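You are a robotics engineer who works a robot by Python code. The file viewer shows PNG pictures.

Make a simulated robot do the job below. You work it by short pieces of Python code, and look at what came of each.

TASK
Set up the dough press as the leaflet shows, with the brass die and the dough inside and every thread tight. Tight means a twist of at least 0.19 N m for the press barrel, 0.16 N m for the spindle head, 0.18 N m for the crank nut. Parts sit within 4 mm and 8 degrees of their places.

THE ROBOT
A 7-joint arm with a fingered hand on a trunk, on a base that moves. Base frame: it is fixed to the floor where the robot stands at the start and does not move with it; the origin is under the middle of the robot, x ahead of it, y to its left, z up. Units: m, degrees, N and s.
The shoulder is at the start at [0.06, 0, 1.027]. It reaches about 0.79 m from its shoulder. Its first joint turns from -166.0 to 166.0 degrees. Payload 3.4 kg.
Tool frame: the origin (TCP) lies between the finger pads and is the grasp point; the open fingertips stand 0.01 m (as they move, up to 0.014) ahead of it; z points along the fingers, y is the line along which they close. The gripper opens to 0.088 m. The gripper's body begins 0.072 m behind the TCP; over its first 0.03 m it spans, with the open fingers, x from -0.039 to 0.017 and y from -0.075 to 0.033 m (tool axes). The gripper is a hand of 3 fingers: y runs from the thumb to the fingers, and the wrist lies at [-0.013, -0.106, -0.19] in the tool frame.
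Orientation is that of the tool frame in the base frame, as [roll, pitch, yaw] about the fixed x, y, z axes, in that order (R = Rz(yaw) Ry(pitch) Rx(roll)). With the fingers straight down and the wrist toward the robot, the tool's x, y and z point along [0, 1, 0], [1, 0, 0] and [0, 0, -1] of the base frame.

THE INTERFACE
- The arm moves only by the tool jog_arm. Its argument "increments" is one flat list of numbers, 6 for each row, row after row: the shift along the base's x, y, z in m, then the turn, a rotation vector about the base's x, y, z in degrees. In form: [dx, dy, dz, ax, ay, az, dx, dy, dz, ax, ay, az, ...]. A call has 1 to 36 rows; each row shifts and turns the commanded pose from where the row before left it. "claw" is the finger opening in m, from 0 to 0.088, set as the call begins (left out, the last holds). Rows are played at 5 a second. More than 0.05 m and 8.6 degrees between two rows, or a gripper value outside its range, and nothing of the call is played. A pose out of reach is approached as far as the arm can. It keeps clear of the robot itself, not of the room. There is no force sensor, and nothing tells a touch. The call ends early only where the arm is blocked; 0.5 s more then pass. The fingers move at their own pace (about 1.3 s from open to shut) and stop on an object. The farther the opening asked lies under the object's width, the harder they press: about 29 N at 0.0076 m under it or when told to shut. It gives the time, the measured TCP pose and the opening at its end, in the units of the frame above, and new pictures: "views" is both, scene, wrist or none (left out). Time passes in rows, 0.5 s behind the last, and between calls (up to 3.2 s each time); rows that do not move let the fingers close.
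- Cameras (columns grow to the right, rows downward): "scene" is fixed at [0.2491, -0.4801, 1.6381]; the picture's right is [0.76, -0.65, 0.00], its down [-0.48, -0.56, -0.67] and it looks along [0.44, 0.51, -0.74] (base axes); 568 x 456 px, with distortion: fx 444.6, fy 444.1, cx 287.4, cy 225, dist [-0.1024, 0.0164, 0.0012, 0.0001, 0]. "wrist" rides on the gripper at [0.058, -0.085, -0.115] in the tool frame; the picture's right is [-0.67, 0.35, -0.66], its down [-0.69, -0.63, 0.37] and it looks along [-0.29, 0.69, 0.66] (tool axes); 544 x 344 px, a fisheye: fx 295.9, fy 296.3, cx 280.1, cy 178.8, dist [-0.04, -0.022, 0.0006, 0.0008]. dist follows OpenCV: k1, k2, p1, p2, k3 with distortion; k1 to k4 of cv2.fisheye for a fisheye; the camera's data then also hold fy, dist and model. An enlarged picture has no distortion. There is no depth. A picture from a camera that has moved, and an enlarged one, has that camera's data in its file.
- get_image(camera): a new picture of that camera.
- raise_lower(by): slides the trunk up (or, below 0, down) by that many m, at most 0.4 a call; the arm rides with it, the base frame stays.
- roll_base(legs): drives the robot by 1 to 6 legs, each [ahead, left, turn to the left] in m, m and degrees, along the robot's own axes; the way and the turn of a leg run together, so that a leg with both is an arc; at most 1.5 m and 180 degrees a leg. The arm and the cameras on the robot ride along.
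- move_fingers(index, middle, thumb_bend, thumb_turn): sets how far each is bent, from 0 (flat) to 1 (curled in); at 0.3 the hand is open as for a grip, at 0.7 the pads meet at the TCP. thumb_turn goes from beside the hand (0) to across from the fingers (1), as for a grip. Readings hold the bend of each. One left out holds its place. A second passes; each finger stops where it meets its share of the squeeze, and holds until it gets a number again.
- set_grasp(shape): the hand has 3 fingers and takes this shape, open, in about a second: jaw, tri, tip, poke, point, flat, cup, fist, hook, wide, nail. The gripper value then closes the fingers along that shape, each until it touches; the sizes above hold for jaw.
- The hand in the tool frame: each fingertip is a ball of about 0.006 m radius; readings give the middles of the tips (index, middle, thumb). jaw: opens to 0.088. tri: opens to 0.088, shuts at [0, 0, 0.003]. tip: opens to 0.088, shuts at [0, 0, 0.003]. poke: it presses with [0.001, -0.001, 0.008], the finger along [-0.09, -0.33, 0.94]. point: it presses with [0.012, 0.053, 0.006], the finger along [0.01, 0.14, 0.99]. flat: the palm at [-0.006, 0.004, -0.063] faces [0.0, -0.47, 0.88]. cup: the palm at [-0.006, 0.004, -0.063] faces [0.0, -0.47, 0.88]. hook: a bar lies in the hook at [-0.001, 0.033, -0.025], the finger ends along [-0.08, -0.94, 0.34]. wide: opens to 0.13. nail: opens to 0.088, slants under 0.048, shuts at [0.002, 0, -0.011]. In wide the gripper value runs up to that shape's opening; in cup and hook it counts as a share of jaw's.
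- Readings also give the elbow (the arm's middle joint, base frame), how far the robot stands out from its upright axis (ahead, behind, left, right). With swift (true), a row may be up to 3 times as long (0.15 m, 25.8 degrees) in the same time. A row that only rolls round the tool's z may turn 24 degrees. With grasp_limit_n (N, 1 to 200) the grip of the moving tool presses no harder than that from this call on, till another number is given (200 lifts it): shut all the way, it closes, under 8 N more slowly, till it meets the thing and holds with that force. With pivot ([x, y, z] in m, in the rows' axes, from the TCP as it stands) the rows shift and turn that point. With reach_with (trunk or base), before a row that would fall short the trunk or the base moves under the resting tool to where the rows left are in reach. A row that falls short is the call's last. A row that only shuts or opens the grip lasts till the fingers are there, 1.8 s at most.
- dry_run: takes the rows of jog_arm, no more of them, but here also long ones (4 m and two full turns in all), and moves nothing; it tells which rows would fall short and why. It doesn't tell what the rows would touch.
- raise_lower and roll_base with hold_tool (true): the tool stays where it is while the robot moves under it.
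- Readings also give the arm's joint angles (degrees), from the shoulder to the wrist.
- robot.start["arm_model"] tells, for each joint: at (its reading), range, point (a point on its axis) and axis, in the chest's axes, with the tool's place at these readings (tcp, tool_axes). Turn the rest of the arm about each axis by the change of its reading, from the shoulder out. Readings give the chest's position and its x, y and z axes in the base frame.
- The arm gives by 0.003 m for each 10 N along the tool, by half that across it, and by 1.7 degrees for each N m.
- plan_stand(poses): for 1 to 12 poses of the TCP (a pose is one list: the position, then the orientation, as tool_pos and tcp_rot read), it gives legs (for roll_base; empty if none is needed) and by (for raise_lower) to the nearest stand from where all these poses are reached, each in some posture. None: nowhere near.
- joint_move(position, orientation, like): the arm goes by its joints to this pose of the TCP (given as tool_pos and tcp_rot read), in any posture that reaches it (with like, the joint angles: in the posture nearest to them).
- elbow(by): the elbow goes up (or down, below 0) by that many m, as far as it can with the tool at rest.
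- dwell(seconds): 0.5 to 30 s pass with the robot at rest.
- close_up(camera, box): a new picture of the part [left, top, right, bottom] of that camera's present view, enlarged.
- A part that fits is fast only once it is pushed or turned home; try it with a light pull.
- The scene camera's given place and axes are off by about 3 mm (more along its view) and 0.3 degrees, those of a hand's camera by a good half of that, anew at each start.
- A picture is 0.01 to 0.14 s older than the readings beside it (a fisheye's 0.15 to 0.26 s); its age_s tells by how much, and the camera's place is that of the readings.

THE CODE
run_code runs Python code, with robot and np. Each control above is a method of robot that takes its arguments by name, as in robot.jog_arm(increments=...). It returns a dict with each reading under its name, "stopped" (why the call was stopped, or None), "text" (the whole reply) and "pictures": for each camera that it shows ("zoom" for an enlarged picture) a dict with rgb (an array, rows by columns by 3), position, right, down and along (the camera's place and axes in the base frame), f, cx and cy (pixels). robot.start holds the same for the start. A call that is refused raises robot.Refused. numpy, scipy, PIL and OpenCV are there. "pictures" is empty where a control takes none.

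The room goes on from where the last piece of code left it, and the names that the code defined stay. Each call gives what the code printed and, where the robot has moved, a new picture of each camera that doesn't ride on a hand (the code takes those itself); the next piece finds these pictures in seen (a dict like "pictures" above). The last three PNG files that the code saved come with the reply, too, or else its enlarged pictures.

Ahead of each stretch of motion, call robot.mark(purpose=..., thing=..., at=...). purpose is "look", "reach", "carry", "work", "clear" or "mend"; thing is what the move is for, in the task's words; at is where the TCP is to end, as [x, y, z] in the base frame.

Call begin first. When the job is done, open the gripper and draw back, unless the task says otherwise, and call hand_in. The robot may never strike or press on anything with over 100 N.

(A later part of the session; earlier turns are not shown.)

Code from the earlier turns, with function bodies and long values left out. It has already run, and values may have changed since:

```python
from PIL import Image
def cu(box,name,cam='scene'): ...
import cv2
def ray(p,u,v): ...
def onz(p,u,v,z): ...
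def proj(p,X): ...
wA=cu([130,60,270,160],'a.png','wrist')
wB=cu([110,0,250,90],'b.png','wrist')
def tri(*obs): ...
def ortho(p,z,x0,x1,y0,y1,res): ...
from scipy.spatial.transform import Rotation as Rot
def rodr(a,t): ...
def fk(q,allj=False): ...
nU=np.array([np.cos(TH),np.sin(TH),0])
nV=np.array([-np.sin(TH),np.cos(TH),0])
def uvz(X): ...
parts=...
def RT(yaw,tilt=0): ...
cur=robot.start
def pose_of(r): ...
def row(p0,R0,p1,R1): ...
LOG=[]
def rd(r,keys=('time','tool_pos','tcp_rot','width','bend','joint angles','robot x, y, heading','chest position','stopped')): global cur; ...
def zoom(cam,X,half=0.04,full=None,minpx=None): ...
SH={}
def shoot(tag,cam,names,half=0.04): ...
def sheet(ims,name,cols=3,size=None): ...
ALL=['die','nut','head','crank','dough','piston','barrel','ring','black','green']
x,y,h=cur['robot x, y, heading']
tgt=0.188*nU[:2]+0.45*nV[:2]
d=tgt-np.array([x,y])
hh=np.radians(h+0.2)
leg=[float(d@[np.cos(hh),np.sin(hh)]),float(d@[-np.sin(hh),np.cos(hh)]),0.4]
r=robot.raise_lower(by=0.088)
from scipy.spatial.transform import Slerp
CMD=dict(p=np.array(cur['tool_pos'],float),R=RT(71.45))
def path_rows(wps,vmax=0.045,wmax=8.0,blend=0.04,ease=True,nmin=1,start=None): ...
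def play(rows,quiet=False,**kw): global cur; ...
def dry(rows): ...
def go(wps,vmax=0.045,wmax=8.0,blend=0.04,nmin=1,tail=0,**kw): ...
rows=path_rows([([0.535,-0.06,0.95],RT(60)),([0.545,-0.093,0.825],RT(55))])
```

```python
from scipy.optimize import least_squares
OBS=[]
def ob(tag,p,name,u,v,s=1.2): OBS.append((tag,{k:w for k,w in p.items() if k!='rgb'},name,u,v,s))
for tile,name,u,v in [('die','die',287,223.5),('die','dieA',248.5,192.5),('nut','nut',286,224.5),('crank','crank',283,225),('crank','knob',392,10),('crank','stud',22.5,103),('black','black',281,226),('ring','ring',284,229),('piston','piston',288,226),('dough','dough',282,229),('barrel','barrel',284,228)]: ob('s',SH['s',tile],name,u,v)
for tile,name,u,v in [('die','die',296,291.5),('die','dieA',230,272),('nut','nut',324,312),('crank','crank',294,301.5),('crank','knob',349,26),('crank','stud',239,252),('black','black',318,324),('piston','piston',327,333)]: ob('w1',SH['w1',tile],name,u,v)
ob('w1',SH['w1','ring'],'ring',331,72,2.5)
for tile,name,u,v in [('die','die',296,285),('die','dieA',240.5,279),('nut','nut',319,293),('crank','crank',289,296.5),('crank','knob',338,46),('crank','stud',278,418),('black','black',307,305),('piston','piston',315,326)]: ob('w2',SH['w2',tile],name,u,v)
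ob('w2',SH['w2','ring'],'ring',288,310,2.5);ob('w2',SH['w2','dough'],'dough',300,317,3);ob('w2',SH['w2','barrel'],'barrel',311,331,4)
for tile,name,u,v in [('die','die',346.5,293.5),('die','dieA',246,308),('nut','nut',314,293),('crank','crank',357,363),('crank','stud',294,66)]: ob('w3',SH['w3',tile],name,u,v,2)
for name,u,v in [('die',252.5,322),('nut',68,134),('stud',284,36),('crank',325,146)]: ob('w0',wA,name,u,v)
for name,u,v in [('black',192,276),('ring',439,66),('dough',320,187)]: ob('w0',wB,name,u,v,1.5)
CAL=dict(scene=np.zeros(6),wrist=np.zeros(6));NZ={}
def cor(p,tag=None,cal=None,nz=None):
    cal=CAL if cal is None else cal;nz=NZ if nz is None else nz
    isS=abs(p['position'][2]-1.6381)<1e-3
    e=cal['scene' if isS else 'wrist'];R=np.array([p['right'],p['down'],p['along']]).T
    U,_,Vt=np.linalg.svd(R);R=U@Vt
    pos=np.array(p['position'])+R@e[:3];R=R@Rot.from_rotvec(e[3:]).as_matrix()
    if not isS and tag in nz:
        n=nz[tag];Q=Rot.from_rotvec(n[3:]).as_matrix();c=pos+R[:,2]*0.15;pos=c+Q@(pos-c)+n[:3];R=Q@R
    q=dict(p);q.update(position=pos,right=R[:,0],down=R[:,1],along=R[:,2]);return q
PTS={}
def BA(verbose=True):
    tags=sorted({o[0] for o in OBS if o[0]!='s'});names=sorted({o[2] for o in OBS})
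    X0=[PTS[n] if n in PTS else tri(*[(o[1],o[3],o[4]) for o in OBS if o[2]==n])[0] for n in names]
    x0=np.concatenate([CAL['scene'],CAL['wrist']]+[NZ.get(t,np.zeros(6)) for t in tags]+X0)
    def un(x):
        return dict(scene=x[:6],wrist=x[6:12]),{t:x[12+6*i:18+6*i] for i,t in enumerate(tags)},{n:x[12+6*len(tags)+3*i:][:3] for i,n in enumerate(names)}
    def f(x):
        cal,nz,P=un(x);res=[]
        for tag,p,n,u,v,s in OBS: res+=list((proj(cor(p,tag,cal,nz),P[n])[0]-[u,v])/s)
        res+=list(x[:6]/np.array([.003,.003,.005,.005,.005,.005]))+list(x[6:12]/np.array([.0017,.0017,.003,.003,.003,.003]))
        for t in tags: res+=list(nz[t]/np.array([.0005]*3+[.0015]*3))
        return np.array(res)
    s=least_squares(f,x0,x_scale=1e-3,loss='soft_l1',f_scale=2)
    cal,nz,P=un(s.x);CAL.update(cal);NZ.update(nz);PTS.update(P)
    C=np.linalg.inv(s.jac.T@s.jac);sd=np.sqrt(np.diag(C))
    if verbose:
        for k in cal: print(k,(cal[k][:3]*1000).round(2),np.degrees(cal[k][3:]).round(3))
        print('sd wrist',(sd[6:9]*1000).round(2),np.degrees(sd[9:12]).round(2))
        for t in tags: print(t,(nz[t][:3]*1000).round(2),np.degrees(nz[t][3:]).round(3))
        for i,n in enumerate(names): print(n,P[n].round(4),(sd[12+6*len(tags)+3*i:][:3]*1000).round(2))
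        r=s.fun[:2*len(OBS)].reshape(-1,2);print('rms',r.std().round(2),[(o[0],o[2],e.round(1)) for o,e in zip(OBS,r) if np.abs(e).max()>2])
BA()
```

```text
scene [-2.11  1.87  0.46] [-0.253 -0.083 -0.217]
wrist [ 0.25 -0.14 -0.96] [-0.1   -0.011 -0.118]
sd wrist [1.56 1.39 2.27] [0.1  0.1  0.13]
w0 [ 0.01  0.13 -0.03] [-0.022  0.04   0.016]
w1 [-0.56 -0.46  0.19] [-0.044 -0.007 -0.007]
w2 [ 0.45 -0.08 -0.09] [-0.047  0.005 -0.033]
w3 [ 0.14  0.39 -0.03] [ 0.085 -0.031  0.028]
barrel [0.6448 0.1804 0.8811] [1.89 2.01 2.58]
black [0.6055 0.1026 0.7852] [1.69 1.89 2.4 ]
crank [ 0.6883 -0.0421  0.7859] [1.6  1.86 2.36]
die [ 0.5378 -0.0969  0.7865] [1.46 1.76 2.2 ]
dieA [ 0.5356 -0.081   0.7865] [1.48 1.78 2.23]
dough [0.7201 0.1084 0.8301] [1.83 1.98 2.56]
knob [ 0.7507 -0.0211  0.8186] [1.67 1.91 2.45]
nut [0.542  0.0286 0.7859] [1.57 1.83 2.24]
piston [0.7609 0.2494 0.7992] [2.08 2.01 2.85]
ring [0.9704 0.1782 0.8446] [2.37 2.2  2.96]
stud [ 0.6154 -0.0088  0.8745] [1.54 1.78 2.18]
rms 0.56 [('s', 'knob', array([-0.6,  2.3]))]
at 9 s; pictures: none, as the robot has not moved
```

```python
def circ(c,r,ax=(0,0,1),n=90):
    ax=np.array(ax,float);ax/=np.linalg.norm(ax);e1=np.cross([0,1,0],ax);e1/=np.linalg.norm(e1);e2=np.cross(ax,e1)
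    t=np.linspace(0,2*np.pi,n,endpoint=False);return np.array(c)+r*(np.outer(np.cos(t),e1)+np.outer(np.sin(t),e2))
COL=[(0,255,255),(255,0,255),(0,255,0),(255,255,255),(255,80,0),(80,80,255)]
def over(p,curves,scale=1.5,crop=None,gain=1.3):
    im=np.clip(p['rgb']*gain,0,255).astype(np.uint8);o=np.zeros(2)
    if crop is not None: im=im[crop[1]:crop[3],crop[0]:crop[2]];o=np.array(crop[:2])
    im=np.ascontiguousarray(cv2.resize(im,None,fx=scale,fy=scale,interpolation=cv2.INTER_CUBIC))
    for k,c in enumerate(curves):
        for u,v in (proj(p,c)-o+0.5)*scale-0.5:
            if abs(u)<5000 and abs(v)<5000: cv2.circle(im,(int(round(u*8)),int(round(v*8))),6,COL[k%6],-1,cv2.LINE_AA,3)
    return im
def prof(c,pr,ax=(0,0,1),n=60): return [circ(np.array(c)+np.array(ax)*dz,r,ax,n) for r,dz in pr]
def S(t,n): return cor(SH[t,n],t)
D=prof(PTS['die'],[(0.0205,0),(0.0215,-0.001),(0.0215,-0.015)])
Rg=prof(PTS['ring'],[(0.025,0),(0.022,0),(0.0185,-0.005),(0.025,-0.009)])
sheet([over(S('w3','die'),D),over(S('s','die'),D,3,(150,110,420,370)),over(S('w2','ring'),Rg,3,(150,180,420,450)),over(S('s','ring'),Rg,3,(150,110,420,370))],'a.png',2)
```

```text
at 9 s; pictures: a.png
```

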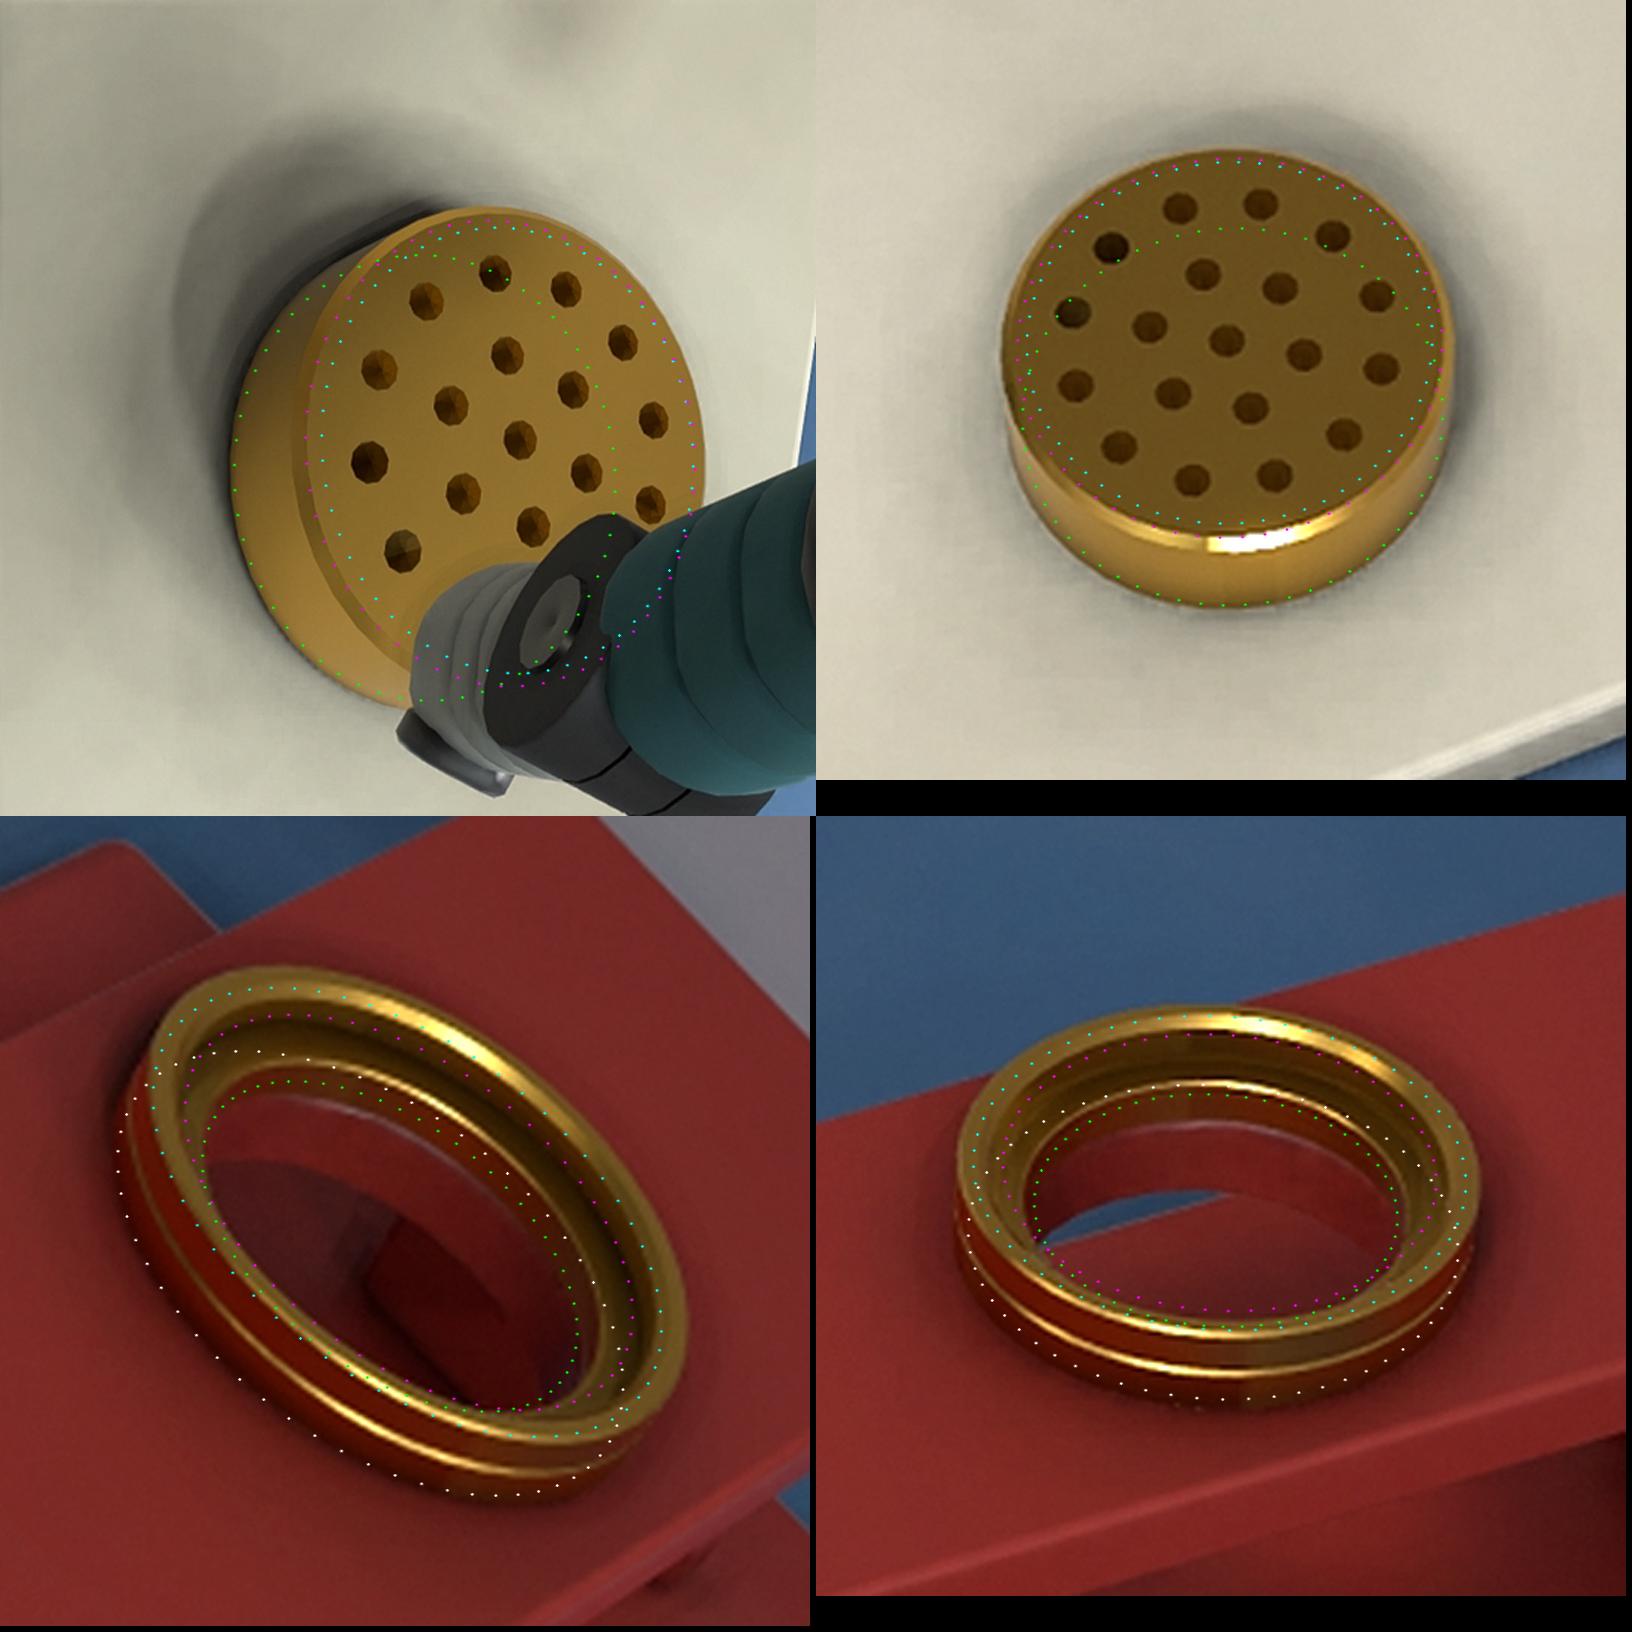

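```python
def tips(r=None):
    r=cur if r is None else r;p,R=pose_of(r);return p+np.array(r['fingertips'])@R.T
def balls(p,r=None,rad=0.006): return [circ(t,rad,t-p['position'],30) for t in tips(r)]
T=tips();full=SH['w3','full']
za=zoom('wrist',T[:2].mean(0),0.022,full);zb=zoom('wrist',T[2],0.018,full)
zs=zoom('scene',T.mean(0),0.06)
sheet([over(cor(z),balls(cor(z))) for z in (za,zb,zs)]+[over(S('w3','die'),prof(PTS['die'],[(0.022,0),(0.023,-0.001),(0.023,-0.013)]))],'a.png',2)
```

```text
at 9 s; pictures: a.png
```

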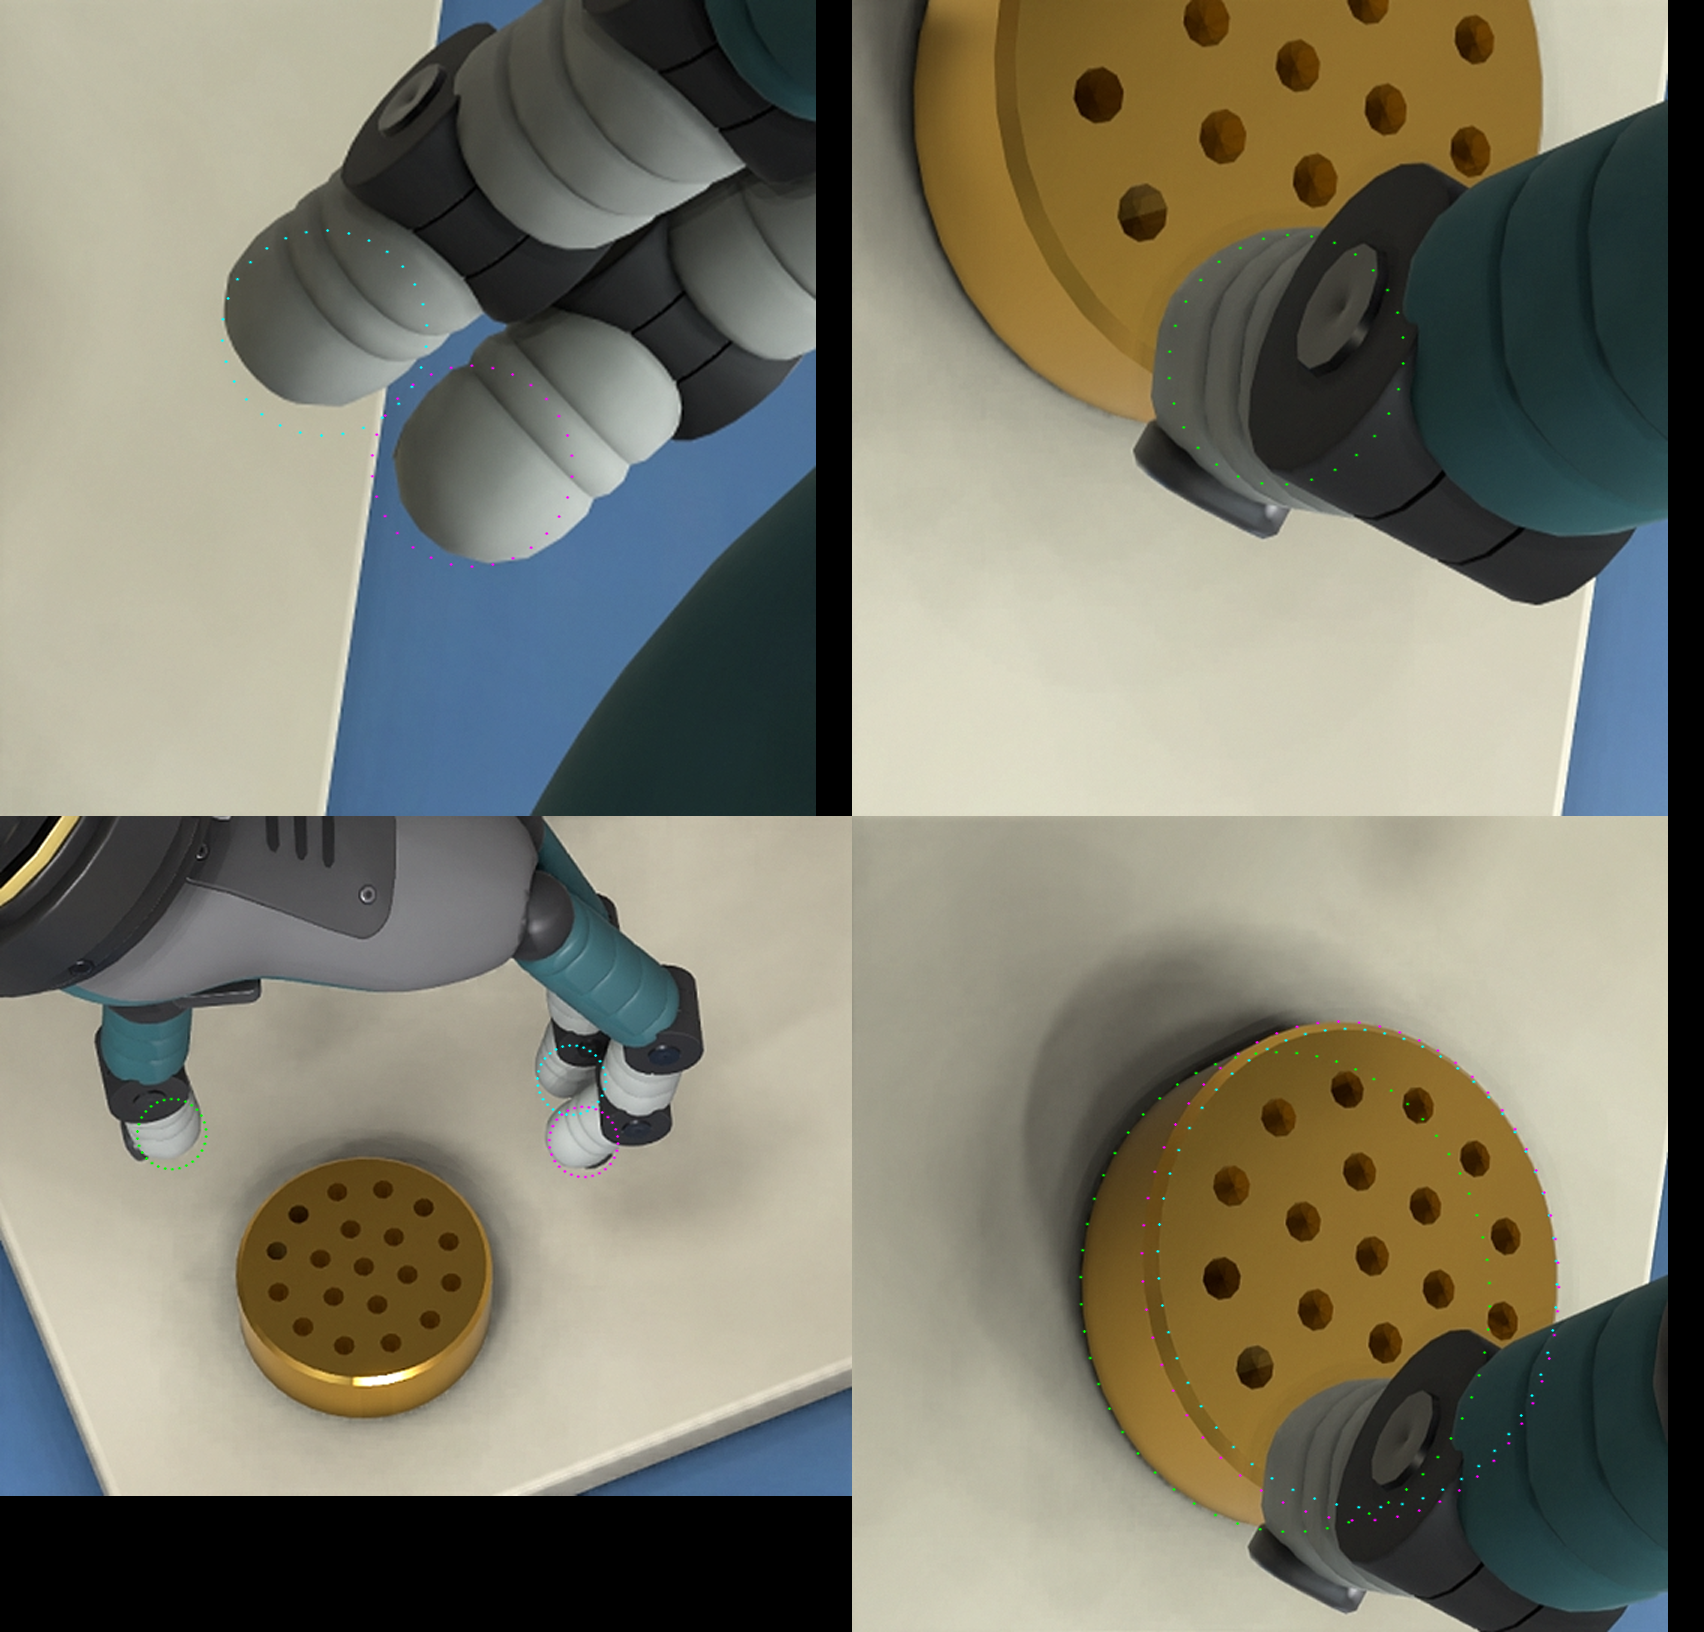

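```python
FOBS=[]
def fob(p,X,u,v,s): FOBS.append(({k:w for k,w in p.items() if k!='rgb'},np.array(X),u,v,s))
T=tips()
fob(za,T[0],322/1.5,308/1.5,9);fob(za,T[1],490/1.5,467/1.5,9);fob(zb,T[2],(1275-852)/1.5,365/1.5,12)
fob(zs,T[0],569/1.5,252/1.5,4.5);fob(zs,T[1],581/1.5,317/1.5,4.5);fob(zs,T[2],168/1.5,314/1.5,4.5)
EOBS=[] # edge points on level circles: (tag,p,name,rname,dz,pts,sigma_m)
RAD={}
def BA(verbose=True,show=None):
    tags=sorted({o[0] for o in OBS+EOBS if o[0]!='s'});names=sorted({o[2] for o in OBS+EOBS});rn=sorted({o[3] for o in EOBS})
    X0=[PTS[n] if n in PTS else tri(*[(cor(o[1]),o[3],o[4]) for o in OBS if o[2]==n])[0] for n in names]
    x0=np.concatenate([CAL['scene'],CAL['wrist']]+[NZ.get(t,np.zeros(6)) for t in tags]+X0+[[RAD[k] for k in rn]])
    k0=12+6*len(tags);k1=k0+3*len(names)
    def un(x):
        return dict(scene=x[:6],wrist=x[6:12]),{t:x[12+6*i:18+6*i] for i,t in enumerate(tags)},{n:x[k0+3*i:][:3] for i,n in enumerate(names)},dict(zip(rn,x[k1:]))
    def f(x):
        cal,nz,P,rad=un(x);res=[];cache={}
        def cc(p,tag):
            key=(tag,tuple(p['position']))
            if key not in cache: q=cor(p,tag,cal,nz);cache[key]={k:q[k] for k in ('position','right','down','along')}
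            return {**p,**cache[key]}
        for tag,p,n,u,v,s in OBS: res+=list((proj(cc(p,tag),P[n])[0]-[u,v])/s)
        for p,X,u,v,s in FOBS: res+=list((proj(cc(p,None),X)[0]-[u,v])/s)
        res+=list(x[:6]/np.array([.003,.003,.005,.005,.005,.005]))+list(x[6:12]/np.array([.0017,.0017,.003,.003,.003,.003]))
        for t in tags: res+=list(nz[t]/np.array([.0005]*3+[.0015]*3))
        for tag,p,n,k,dz,pts,s in EOBS:
            q=cc(p,tag);d=np.outer((pts[:,0]-q['cx'])/q['f'],q['right'])+np.outer((pts[:,1]-q['cy'])/q['f'],q['down'])+q['along']
            X=q['position']+d*((P[n][2]+dz-q['position'][2])/d[:,2])[:,None]
            res+=list((np.linalg.norm(X[:,:2]-P[n][:2],axis=1)-rad[k])/s)
        return np.array(res)
    s=least_squares(f,x0,x_scale=1e-3,loss='soft_l1',f_scale=2,max_nfev=30)
    cal,nz,P,rad=un(s.x);CAL.update(cal);NZ.update(nz);PTS.update(P);RAD.update(rad)
    C=np.linalg.inv(s.jac.T@s.jac);sd=np.sqrt(np.diag(C))
    if verbose:
        for k in cal: print(k,(cal[k][:3]*1000).round(2),np.degrees(cal[k][3:]).round(3))
        print('sd wrist',(sd[6:9]*1000).round(2),np.degrees(sd[9:12]).round(2))
        for t in tags[-4:]: print(t,(nz[t][:3]*1000).round(2),np.degrees(nz[t][3:]).round(3))
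        for i,n in enumerate(names):
            if show is None or n in show: print(n,P[n].round(4),(sd[k0+3*i:][:3]*1000).round(2))
        print({k:round(v,5) for k,v in rad.items()})
        r=s.fun[:2*len(OBS)].reshape(-1,2);print('rms',r.std().round(2),[(o[0],o[2],e.round(1)) for o,e in zip(OBS,r) if np.abs(e).max()>2.5])
BA()
```

```text
scene [-1.86  2.38  1.29] [-0.306 -0.062 -0.195]
wrist [0.06 0.35 0.59] [-0.138 -0.028 -0.141]
sd wrist [0.57 0.54 1.01] [0.09 0.09 0.12]
w0 [-0.02  0.14 -0.03] [-0.019  0.044  0.017]
w1 [-0.57 -0.47  0.19] [-0.047 -0.006 -0.009]
w2 [ 0.44 -0.1  -0.1 ] [-0.047  0.005 -0.035]
w3 [ 0.09  0.43 -0.04] [ 0.08  -0.028  0.03 ]
barrel [0.645  0.1795 0.8796] [1.08 1.1  1.52]
black [0.6056 0.1017 0.7837] [0.79 0.75 1.15]
crank [ 0.6883 -0.043   0.7844] [0.77 0.71 1.07]
die [ 0.5378 -0.0977  0.7852] [0.59 0.62 0.96]
dieA [ 0.5356 -0.0819  0.7852] [0.59 0.63 0.98]
dough [0.7202 0.1075 0.8285] [1.04 0.96 1.37]
knob [ 0.7507 -0.022   0.817 ] [0.88 0.79 1.17]
nut [0.5421 0.0277 0.7845] [0.66 0.68 1.  ]
piston [0.7611 0.2486 0.7974] [1.28 1.06 1.62]
ring [0.9707 0.1773 0.8427] [1.72 1.32 1.7 ]
stud [ 0.6154 -0.0097  0.8731] [0.66 0.64 0.89]
{}
rms 0.55 []
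at 9 s; pictures: none, as the robot has not moved
```

```python
BIAS=np.array([0.0004,0.0007,0.0015])
def aim(X,R,off=(0,0,0)): return (np.array(X,float)-R@np.array(off,float)-BIAS,R)
Z=np.array([0,0,1.])
g=aim(PTS['die']-0.004*Z,RT(55),(-0.0012,-0.0005,0.0033))
robot.mark(purpose='reach',thing='brass die',at=[float(x) for x in g[0]])
go([(g[0]+0.015*Z,g[1]),g],vmax=0.015)
play([[0]*6],claw=0.0,grasp_limit_n=15)
full=robot.get_image(camera='wrist')['pictures']['wrist']
za=zoom('wrist',PTS['die'],0.035,full);zs=zoom('scene',PTS['die'],0.06)
D=prof(PTS['die'],[(0.022,0),(0.023,-0.001),(0.023,-0.013)])
sheet([over(cor(z),D+balls(cor(z))) for z in (za,zs)],'a.png',2)
```

```text
{'time': 10.0, 'tool_pos': [0.5405, -0.0991, 0.7823], 'tcp_rot': [179.7, -0.3, 55.0], 'width': 0.0628, 'bend': [0.43, 0.43, 0.41, 0.99], 'fingertips': [[0.0042, 0.0345, 0.0035], [-0.0084, 0.0353, 0.0033], [0.0, -0.036, 0.003]], 'joint angles': [70.1, 55.8, 9.7, 98.1, 86.6, 19.8, -131.9], 'stopped': None}
   meas-cmd mm [ 2.  -1.4 -0.7] deg [ 0.07 -0.42 -0.  ] w 0.0628 t 10.0
{'time': 13.0, 'tool_pos': [0.5406, -0.0992, 0.7827], 'tcp_rot': [179.7, -0.3, 55.0], 'width': 0.0, 'bend': [0.7, 0.72, 0.7, 1.0], 'fingertips': [[0.0034, 0.0018, 0.0025], [-0.009, -0.0002, 0.0036], [-0.0001, -0.0035, 0.002]], 'joint angles': [70.1, 55.7, 9.7, 98.2, 86.7, 19.8, -131.9], 'stopped': None}
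   meas-cmd mm [ 2.1 -1.5 -0.3] deg [ 0.07 -0.42 -0.  ] w 0.0 t 13.0
at 15 s; pictures: scene, a.png
```

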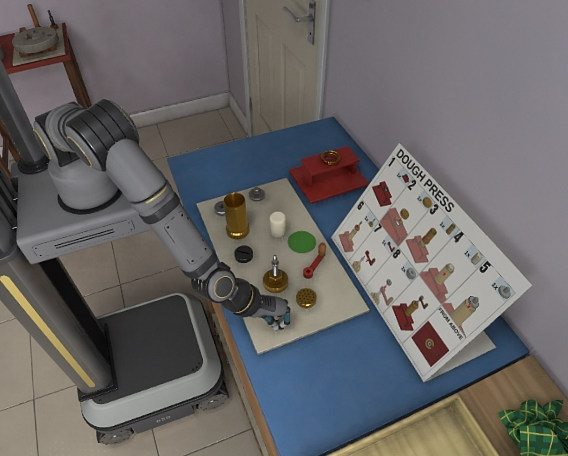

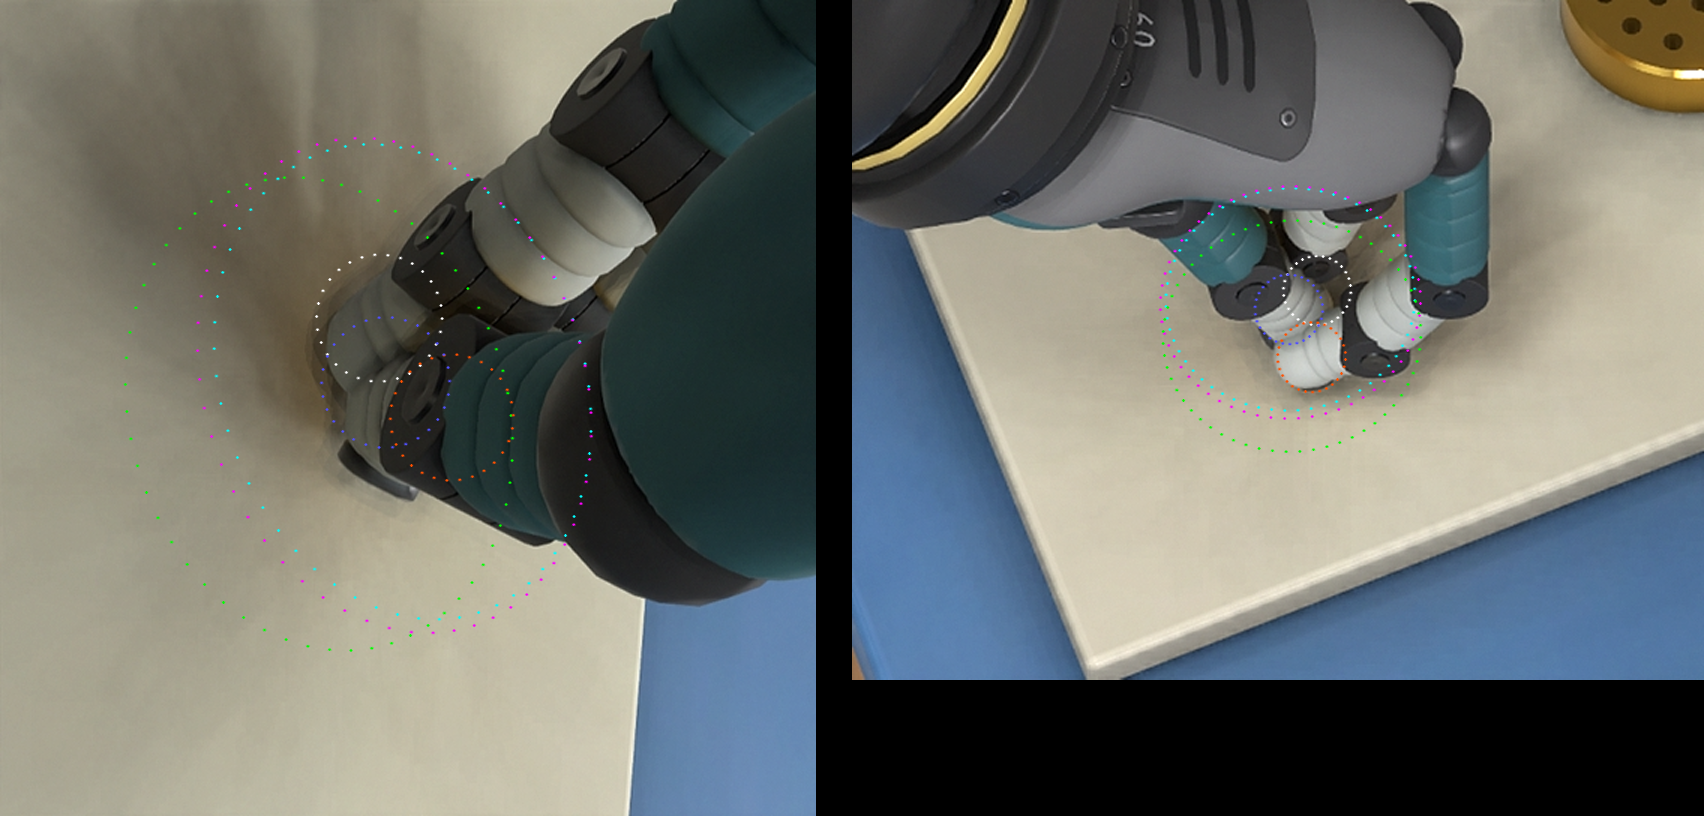

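```python
fs=robot.get_image(camera='scene')['pictures']['scene']
X=onz(cor(fs),306.5,296,PTS['die'][2]);print(X)
parts['die']=X
shoot('w4','wrist',['die','head','nut'],0.035)
zs=zoom('scene',X,0.06);zh=zoom('scene',parts['head'],0.07);SH['s4','die']=zs
sheet([S('w4','die'),zs,zh,SH['s','head'],SH['w4','full'],S('w4','nut')],'a.png',3)
print(cur['text'])
```

```text
[ 0.63762415 -0.09193077  0.78517595]
time: 13.0
tool_pos: [0.5406, -0.0992, 0.7827]
tcp_rot: [179.7, -0.3, 55.0]
width: 0.0
shape: jaw
bend: [0.7, 0.72, 0.7, 1.0]
fingertips: [[0.0034, 0.0018, 0.0025], [-0.009, -0.0002, 0.0036], [-0.0001, -0.0035, 0.002]]
joint angles: [70.1, 55.7, 9.7, 98.2, 86.7, 19.8, -131.9]
elbow: [0.3888, 0.1164, 1.2328]
joints allow a turn about the tool's z of: [0.0, -90.0]
trunk travel left (down, up): [-0.588, 0.002]
robot x, y, heading: [0.3232, 0.3696, -18.6]
stands out: [0.392, 0.274, 0.268, 0.418]
chest position: [0.319, 0.3683, 1.1151]
chest axes: [[0.948, -0.3184, 0.0005], [0.3184, 0.948, 0.0003], [-0.0006, -0.0001, 1.0]]
at 15 s; pictures: a.png
```

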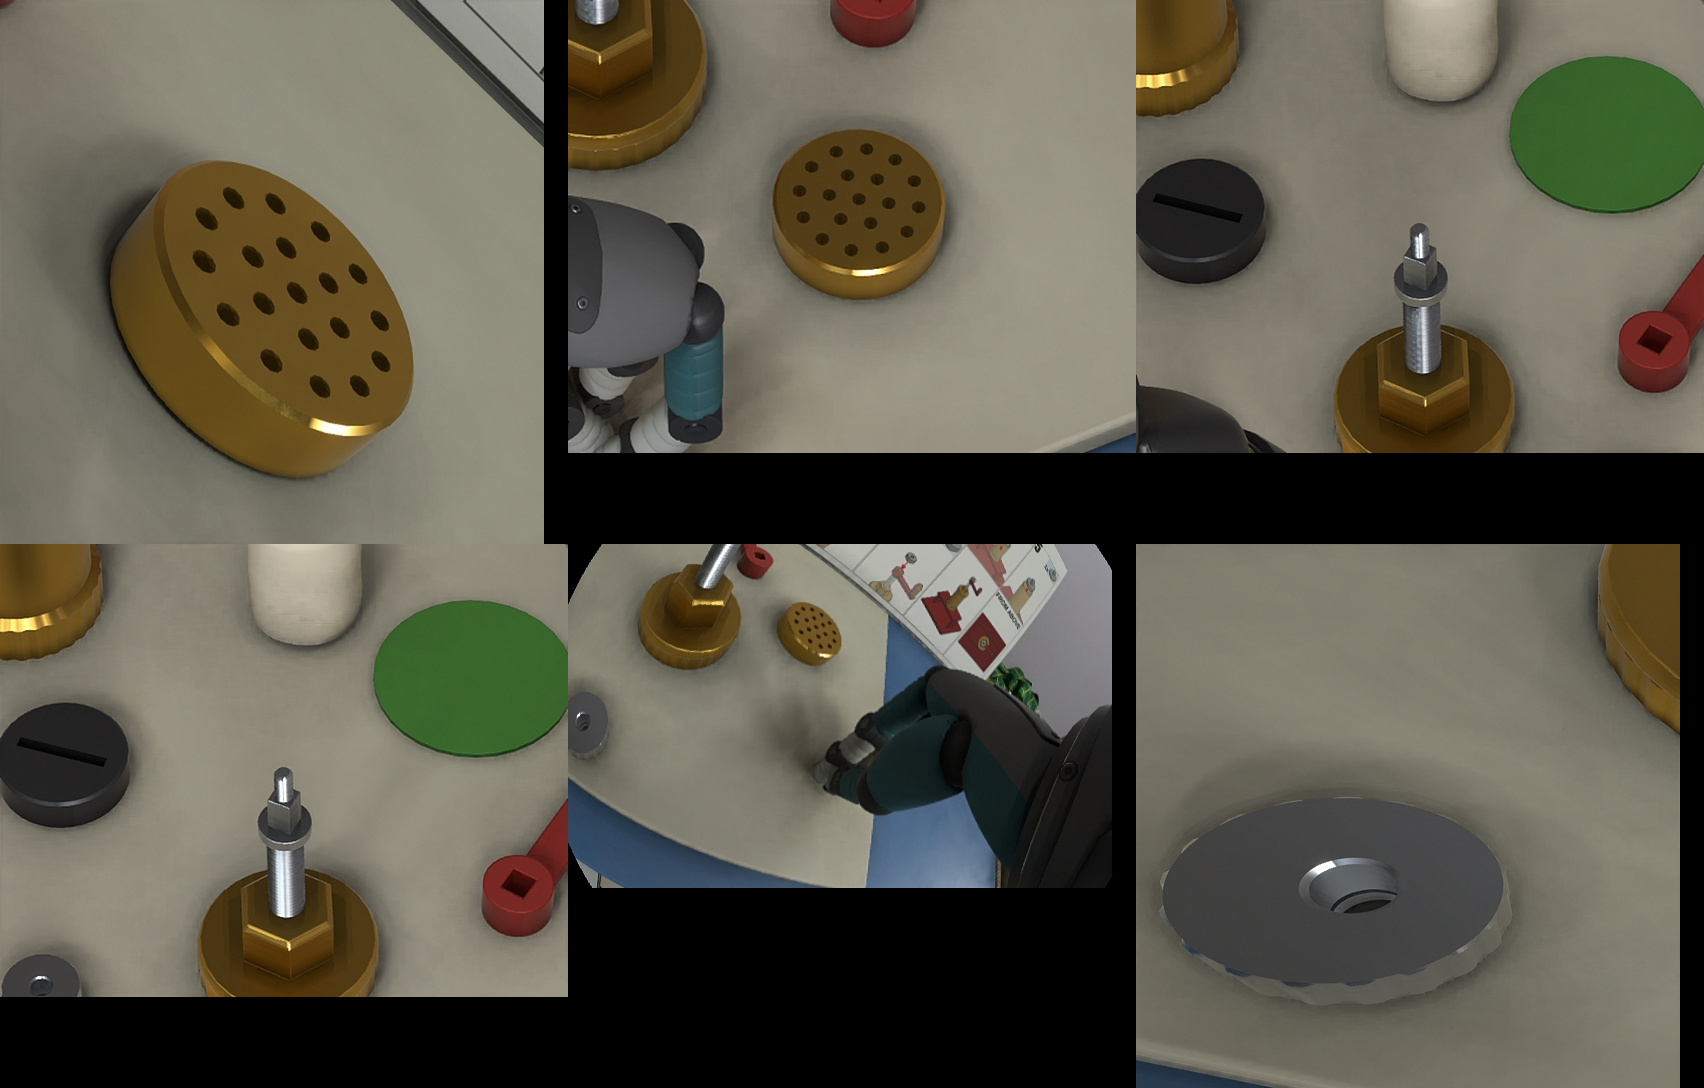

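```python
a=cv2.cvtColor(zh['rgb'],cv2.COLOR_RGB2GRAY).astype(np.float32)[200:450,190:390];b=cv2.cvtColor(SH['s','head']['rgb'],cv2.COLOR_RGB2GRAY).astype(np.float32)[200:450,190:390]
print('head shift px',cv2.phaseCorrelate(a,b))
ob('s',SH['s4','die'],'die2',291,199);ob('w4',SH['w4','die'],'die2',297,293,2)
ob('w4',SH['w4','nut'],'nut',215,339,4)
BA(show=['die','die2','nut'])
pr=[(0.022,0),(0.023,-0.001),(0.023,-0.013)]
sheet([over(S('w4','die'),prof(PTS['die2'],pr),2.4,(90,140,430,500)),over(S('w1','die'),prof(PTS['die'],pr),3.3,(155,175,405,425)),over(S('s4','die'),prof(PTS['die2'],pr),3.8,(185,110,395,320)),over(S('s','die'),prof(PTS['die'],pr),4.2,(190,140,385,330))],'a.png',2)
```

```text
head shift px ((-0.183790929292158, -0.047560934114031284), 0.8584032500457763)
scene [-2.15  2.58  1.27] [-0.283 -0.04  -0.238]
wrist [-0.02  0.59  0.5 ] [-0.1    0.004 -0.131]
sd wrist [0.56 0.53 0.94] [0.09 0.08 0.12]
w1 [-0.48 -0.47  0.19] [-0.047 -0.015 -0.01 ]
w2 [ 0.47 -0.09 -0.09] [-0.048  0.    -0.036]
w3 [0.41 0.32 0.12] [ 0.084 -0.038  0.024]
w4 [-0.58  0.12 -0.2 ] [-0.001  0.01   0.01 ]
die [ 0.538  -0.0978  0.7853] [0.58 0.6  0.95]
die2 [ 0.637  -0.0926  0.7856] [0.69 0.65 0.98]
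nut [0.5423 0.0276 0.7846] [0.65 0.67 1.  ]
{}
rms 0.54 []
at 15 s; pictures: a.png
```

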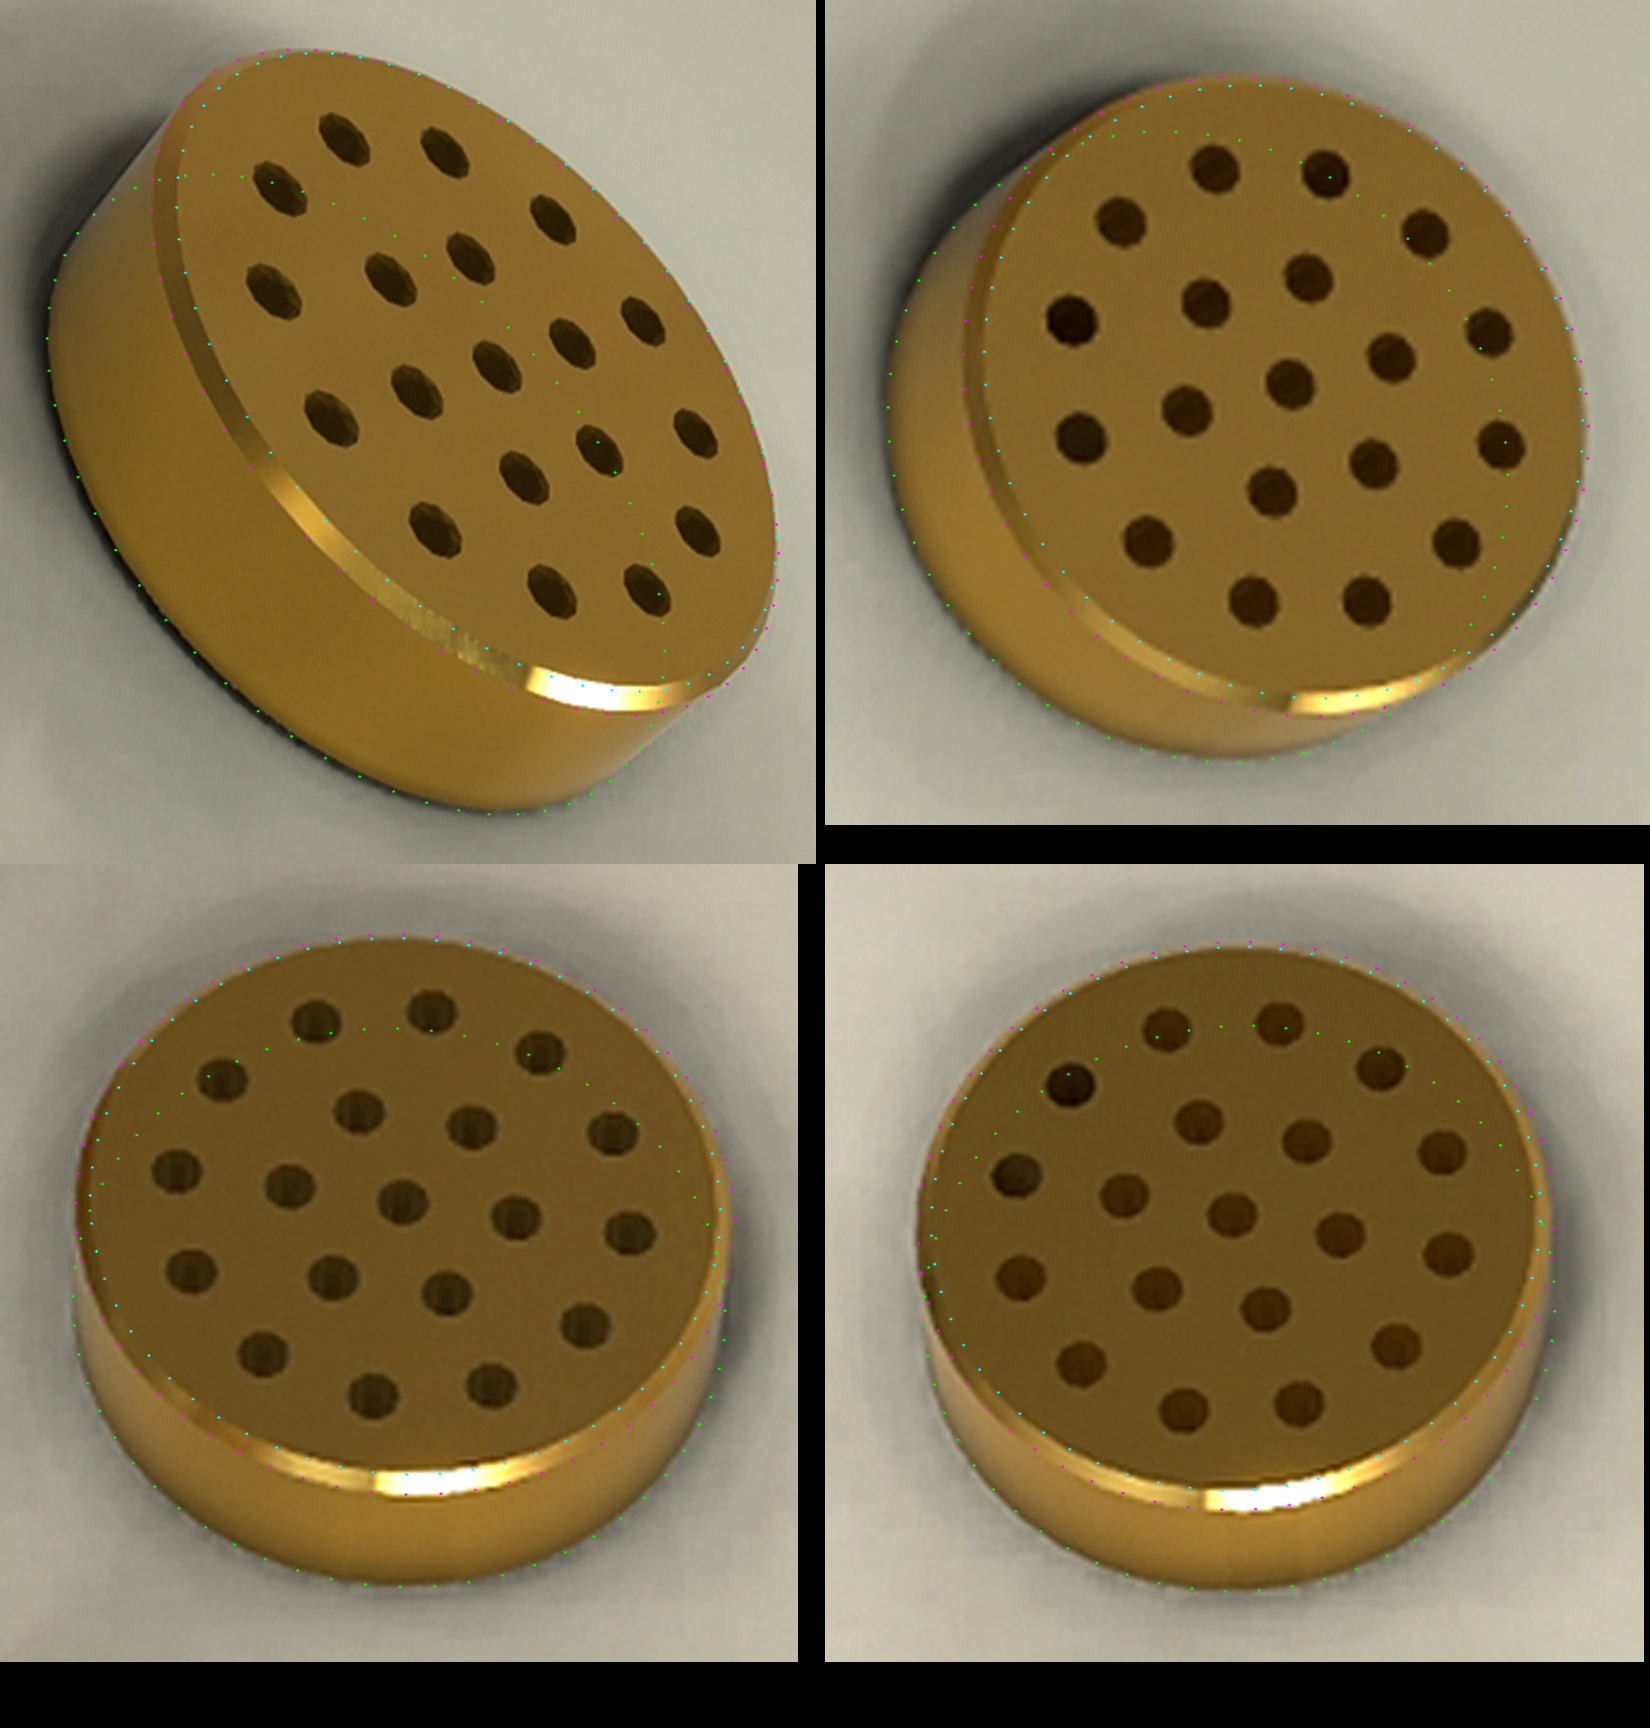

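```python
BIAS=np.array([0.001,-0.0004,0.0005])
g=aim(PTS['die2']-0.005*Z,RT(90),(-0.0015,0,0.0033))
robot.mark(purpose='mend',thing='brass die',at=[float(x) for x in g[0]])
wps=[(CMD['p']+np.array([0.005,0,0.035]),RT(60)),(g[0]+0.032*Z,g[1]),g]
rows=path_rows(wps,vmax=0.022,wmax=6,blend=0.015);dry(rows)
play(rows,claw=0.06)
def look(tag,X,curves=(),hw=0.035,hs=0.06,name='a.png',b=True,sc=1.5):
    full=robot.get_image(camera='wrist')['pictures']['wrist'];SH[tag,'full']=full
    za=zoom('wrist',X,hw,full);zs=zoom('scene',X,hs);SH[tag,'w']=za;SH[tag,'s']=zs;SH[tag,'r']=dict(cur)
    sheet([over(cor(z),list(curves)+(balls(cor(z)) if b else []),sc) for z in (za,zs)],name,2)
look('w5',PTS['die2'],prof(PTS['die2'],pr))
```

```text
10 every row is in reach
{'time': 17.3, 'tool_pos': [0.6354, -0.0903, 0.7845], 'tcp_rot': [179.9, 0.2, 89.8], 'width': 0.0599, 'bend': [0.43, 0.43, 0.44, 0.99], 'fingertips': [[0.0052, 0.0353, 0.0037], [-0.0089, 0.0361, 0.0043], [-0.0001, -0.0357, 0.0024]], 'joint angles': [54.3, 65.9, 2.3, 74.1, 54.8, 41.5, -114.9], 'stopped': None}
   meas-cmd mm [-0.6  0.4  1.1] deg [-0.2 -0.1 -0.2] w 0.0599 t 17.3
at 17 s; pictures: scene, a.png
```

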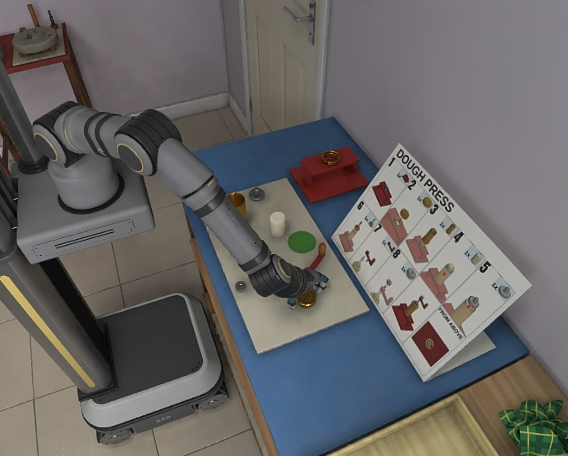

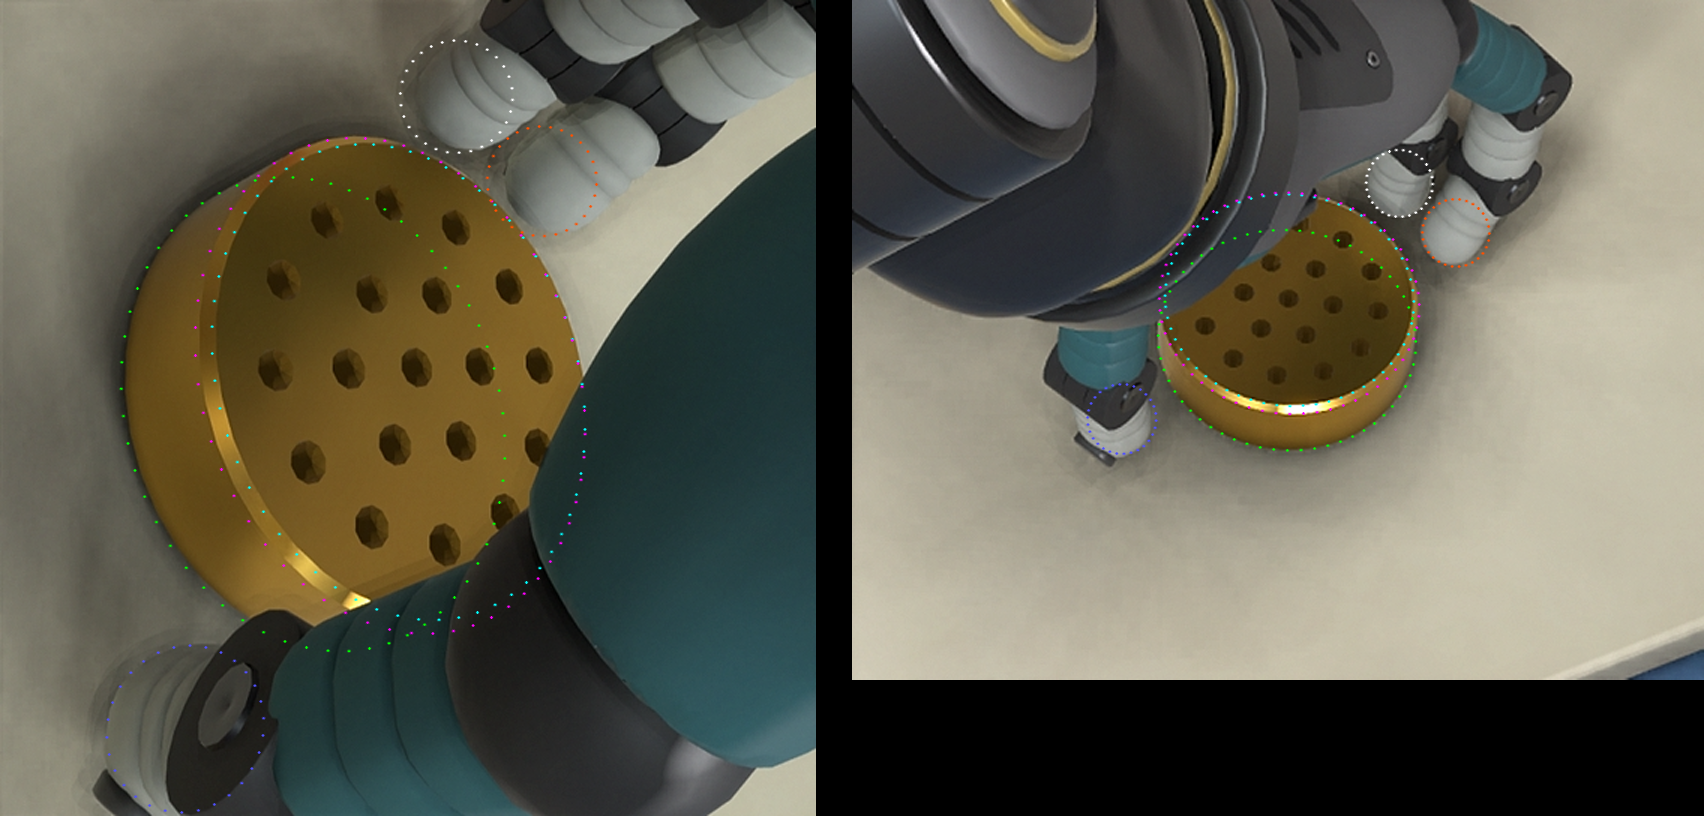

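```python
play([[0]*6],claw=0.042,grasp_limit_n=15)
look('w6',PTS['die2'],prof(PTS['die2'],pr))
```

```text
{'time': 18.8, 'tool_pos': [0.6355, -0.0903, 0.7847], 'tcp_rot': [179.9, 0.2, 89.8], 'width': 0.041, 'bend': [0.5, 0.51, 0.52, 1.0], 'fingertips': [[0.0051, 0.0271, 0.0046], [-0.0081, 0.0271, 0.0034], [0.0, -0.0269, 0.0032]], 'joint angles': [54.3, 65.9, 2.3, 74.1, 54.8, 41.5, -114.9], 'stopped': None}
   meas-cmd mm [-0.5  0.4  1.3] deg [-0.2 -0.1 -0.2] w 0.041 t 18.8
at 19 s; pictures: scene, a.png
```

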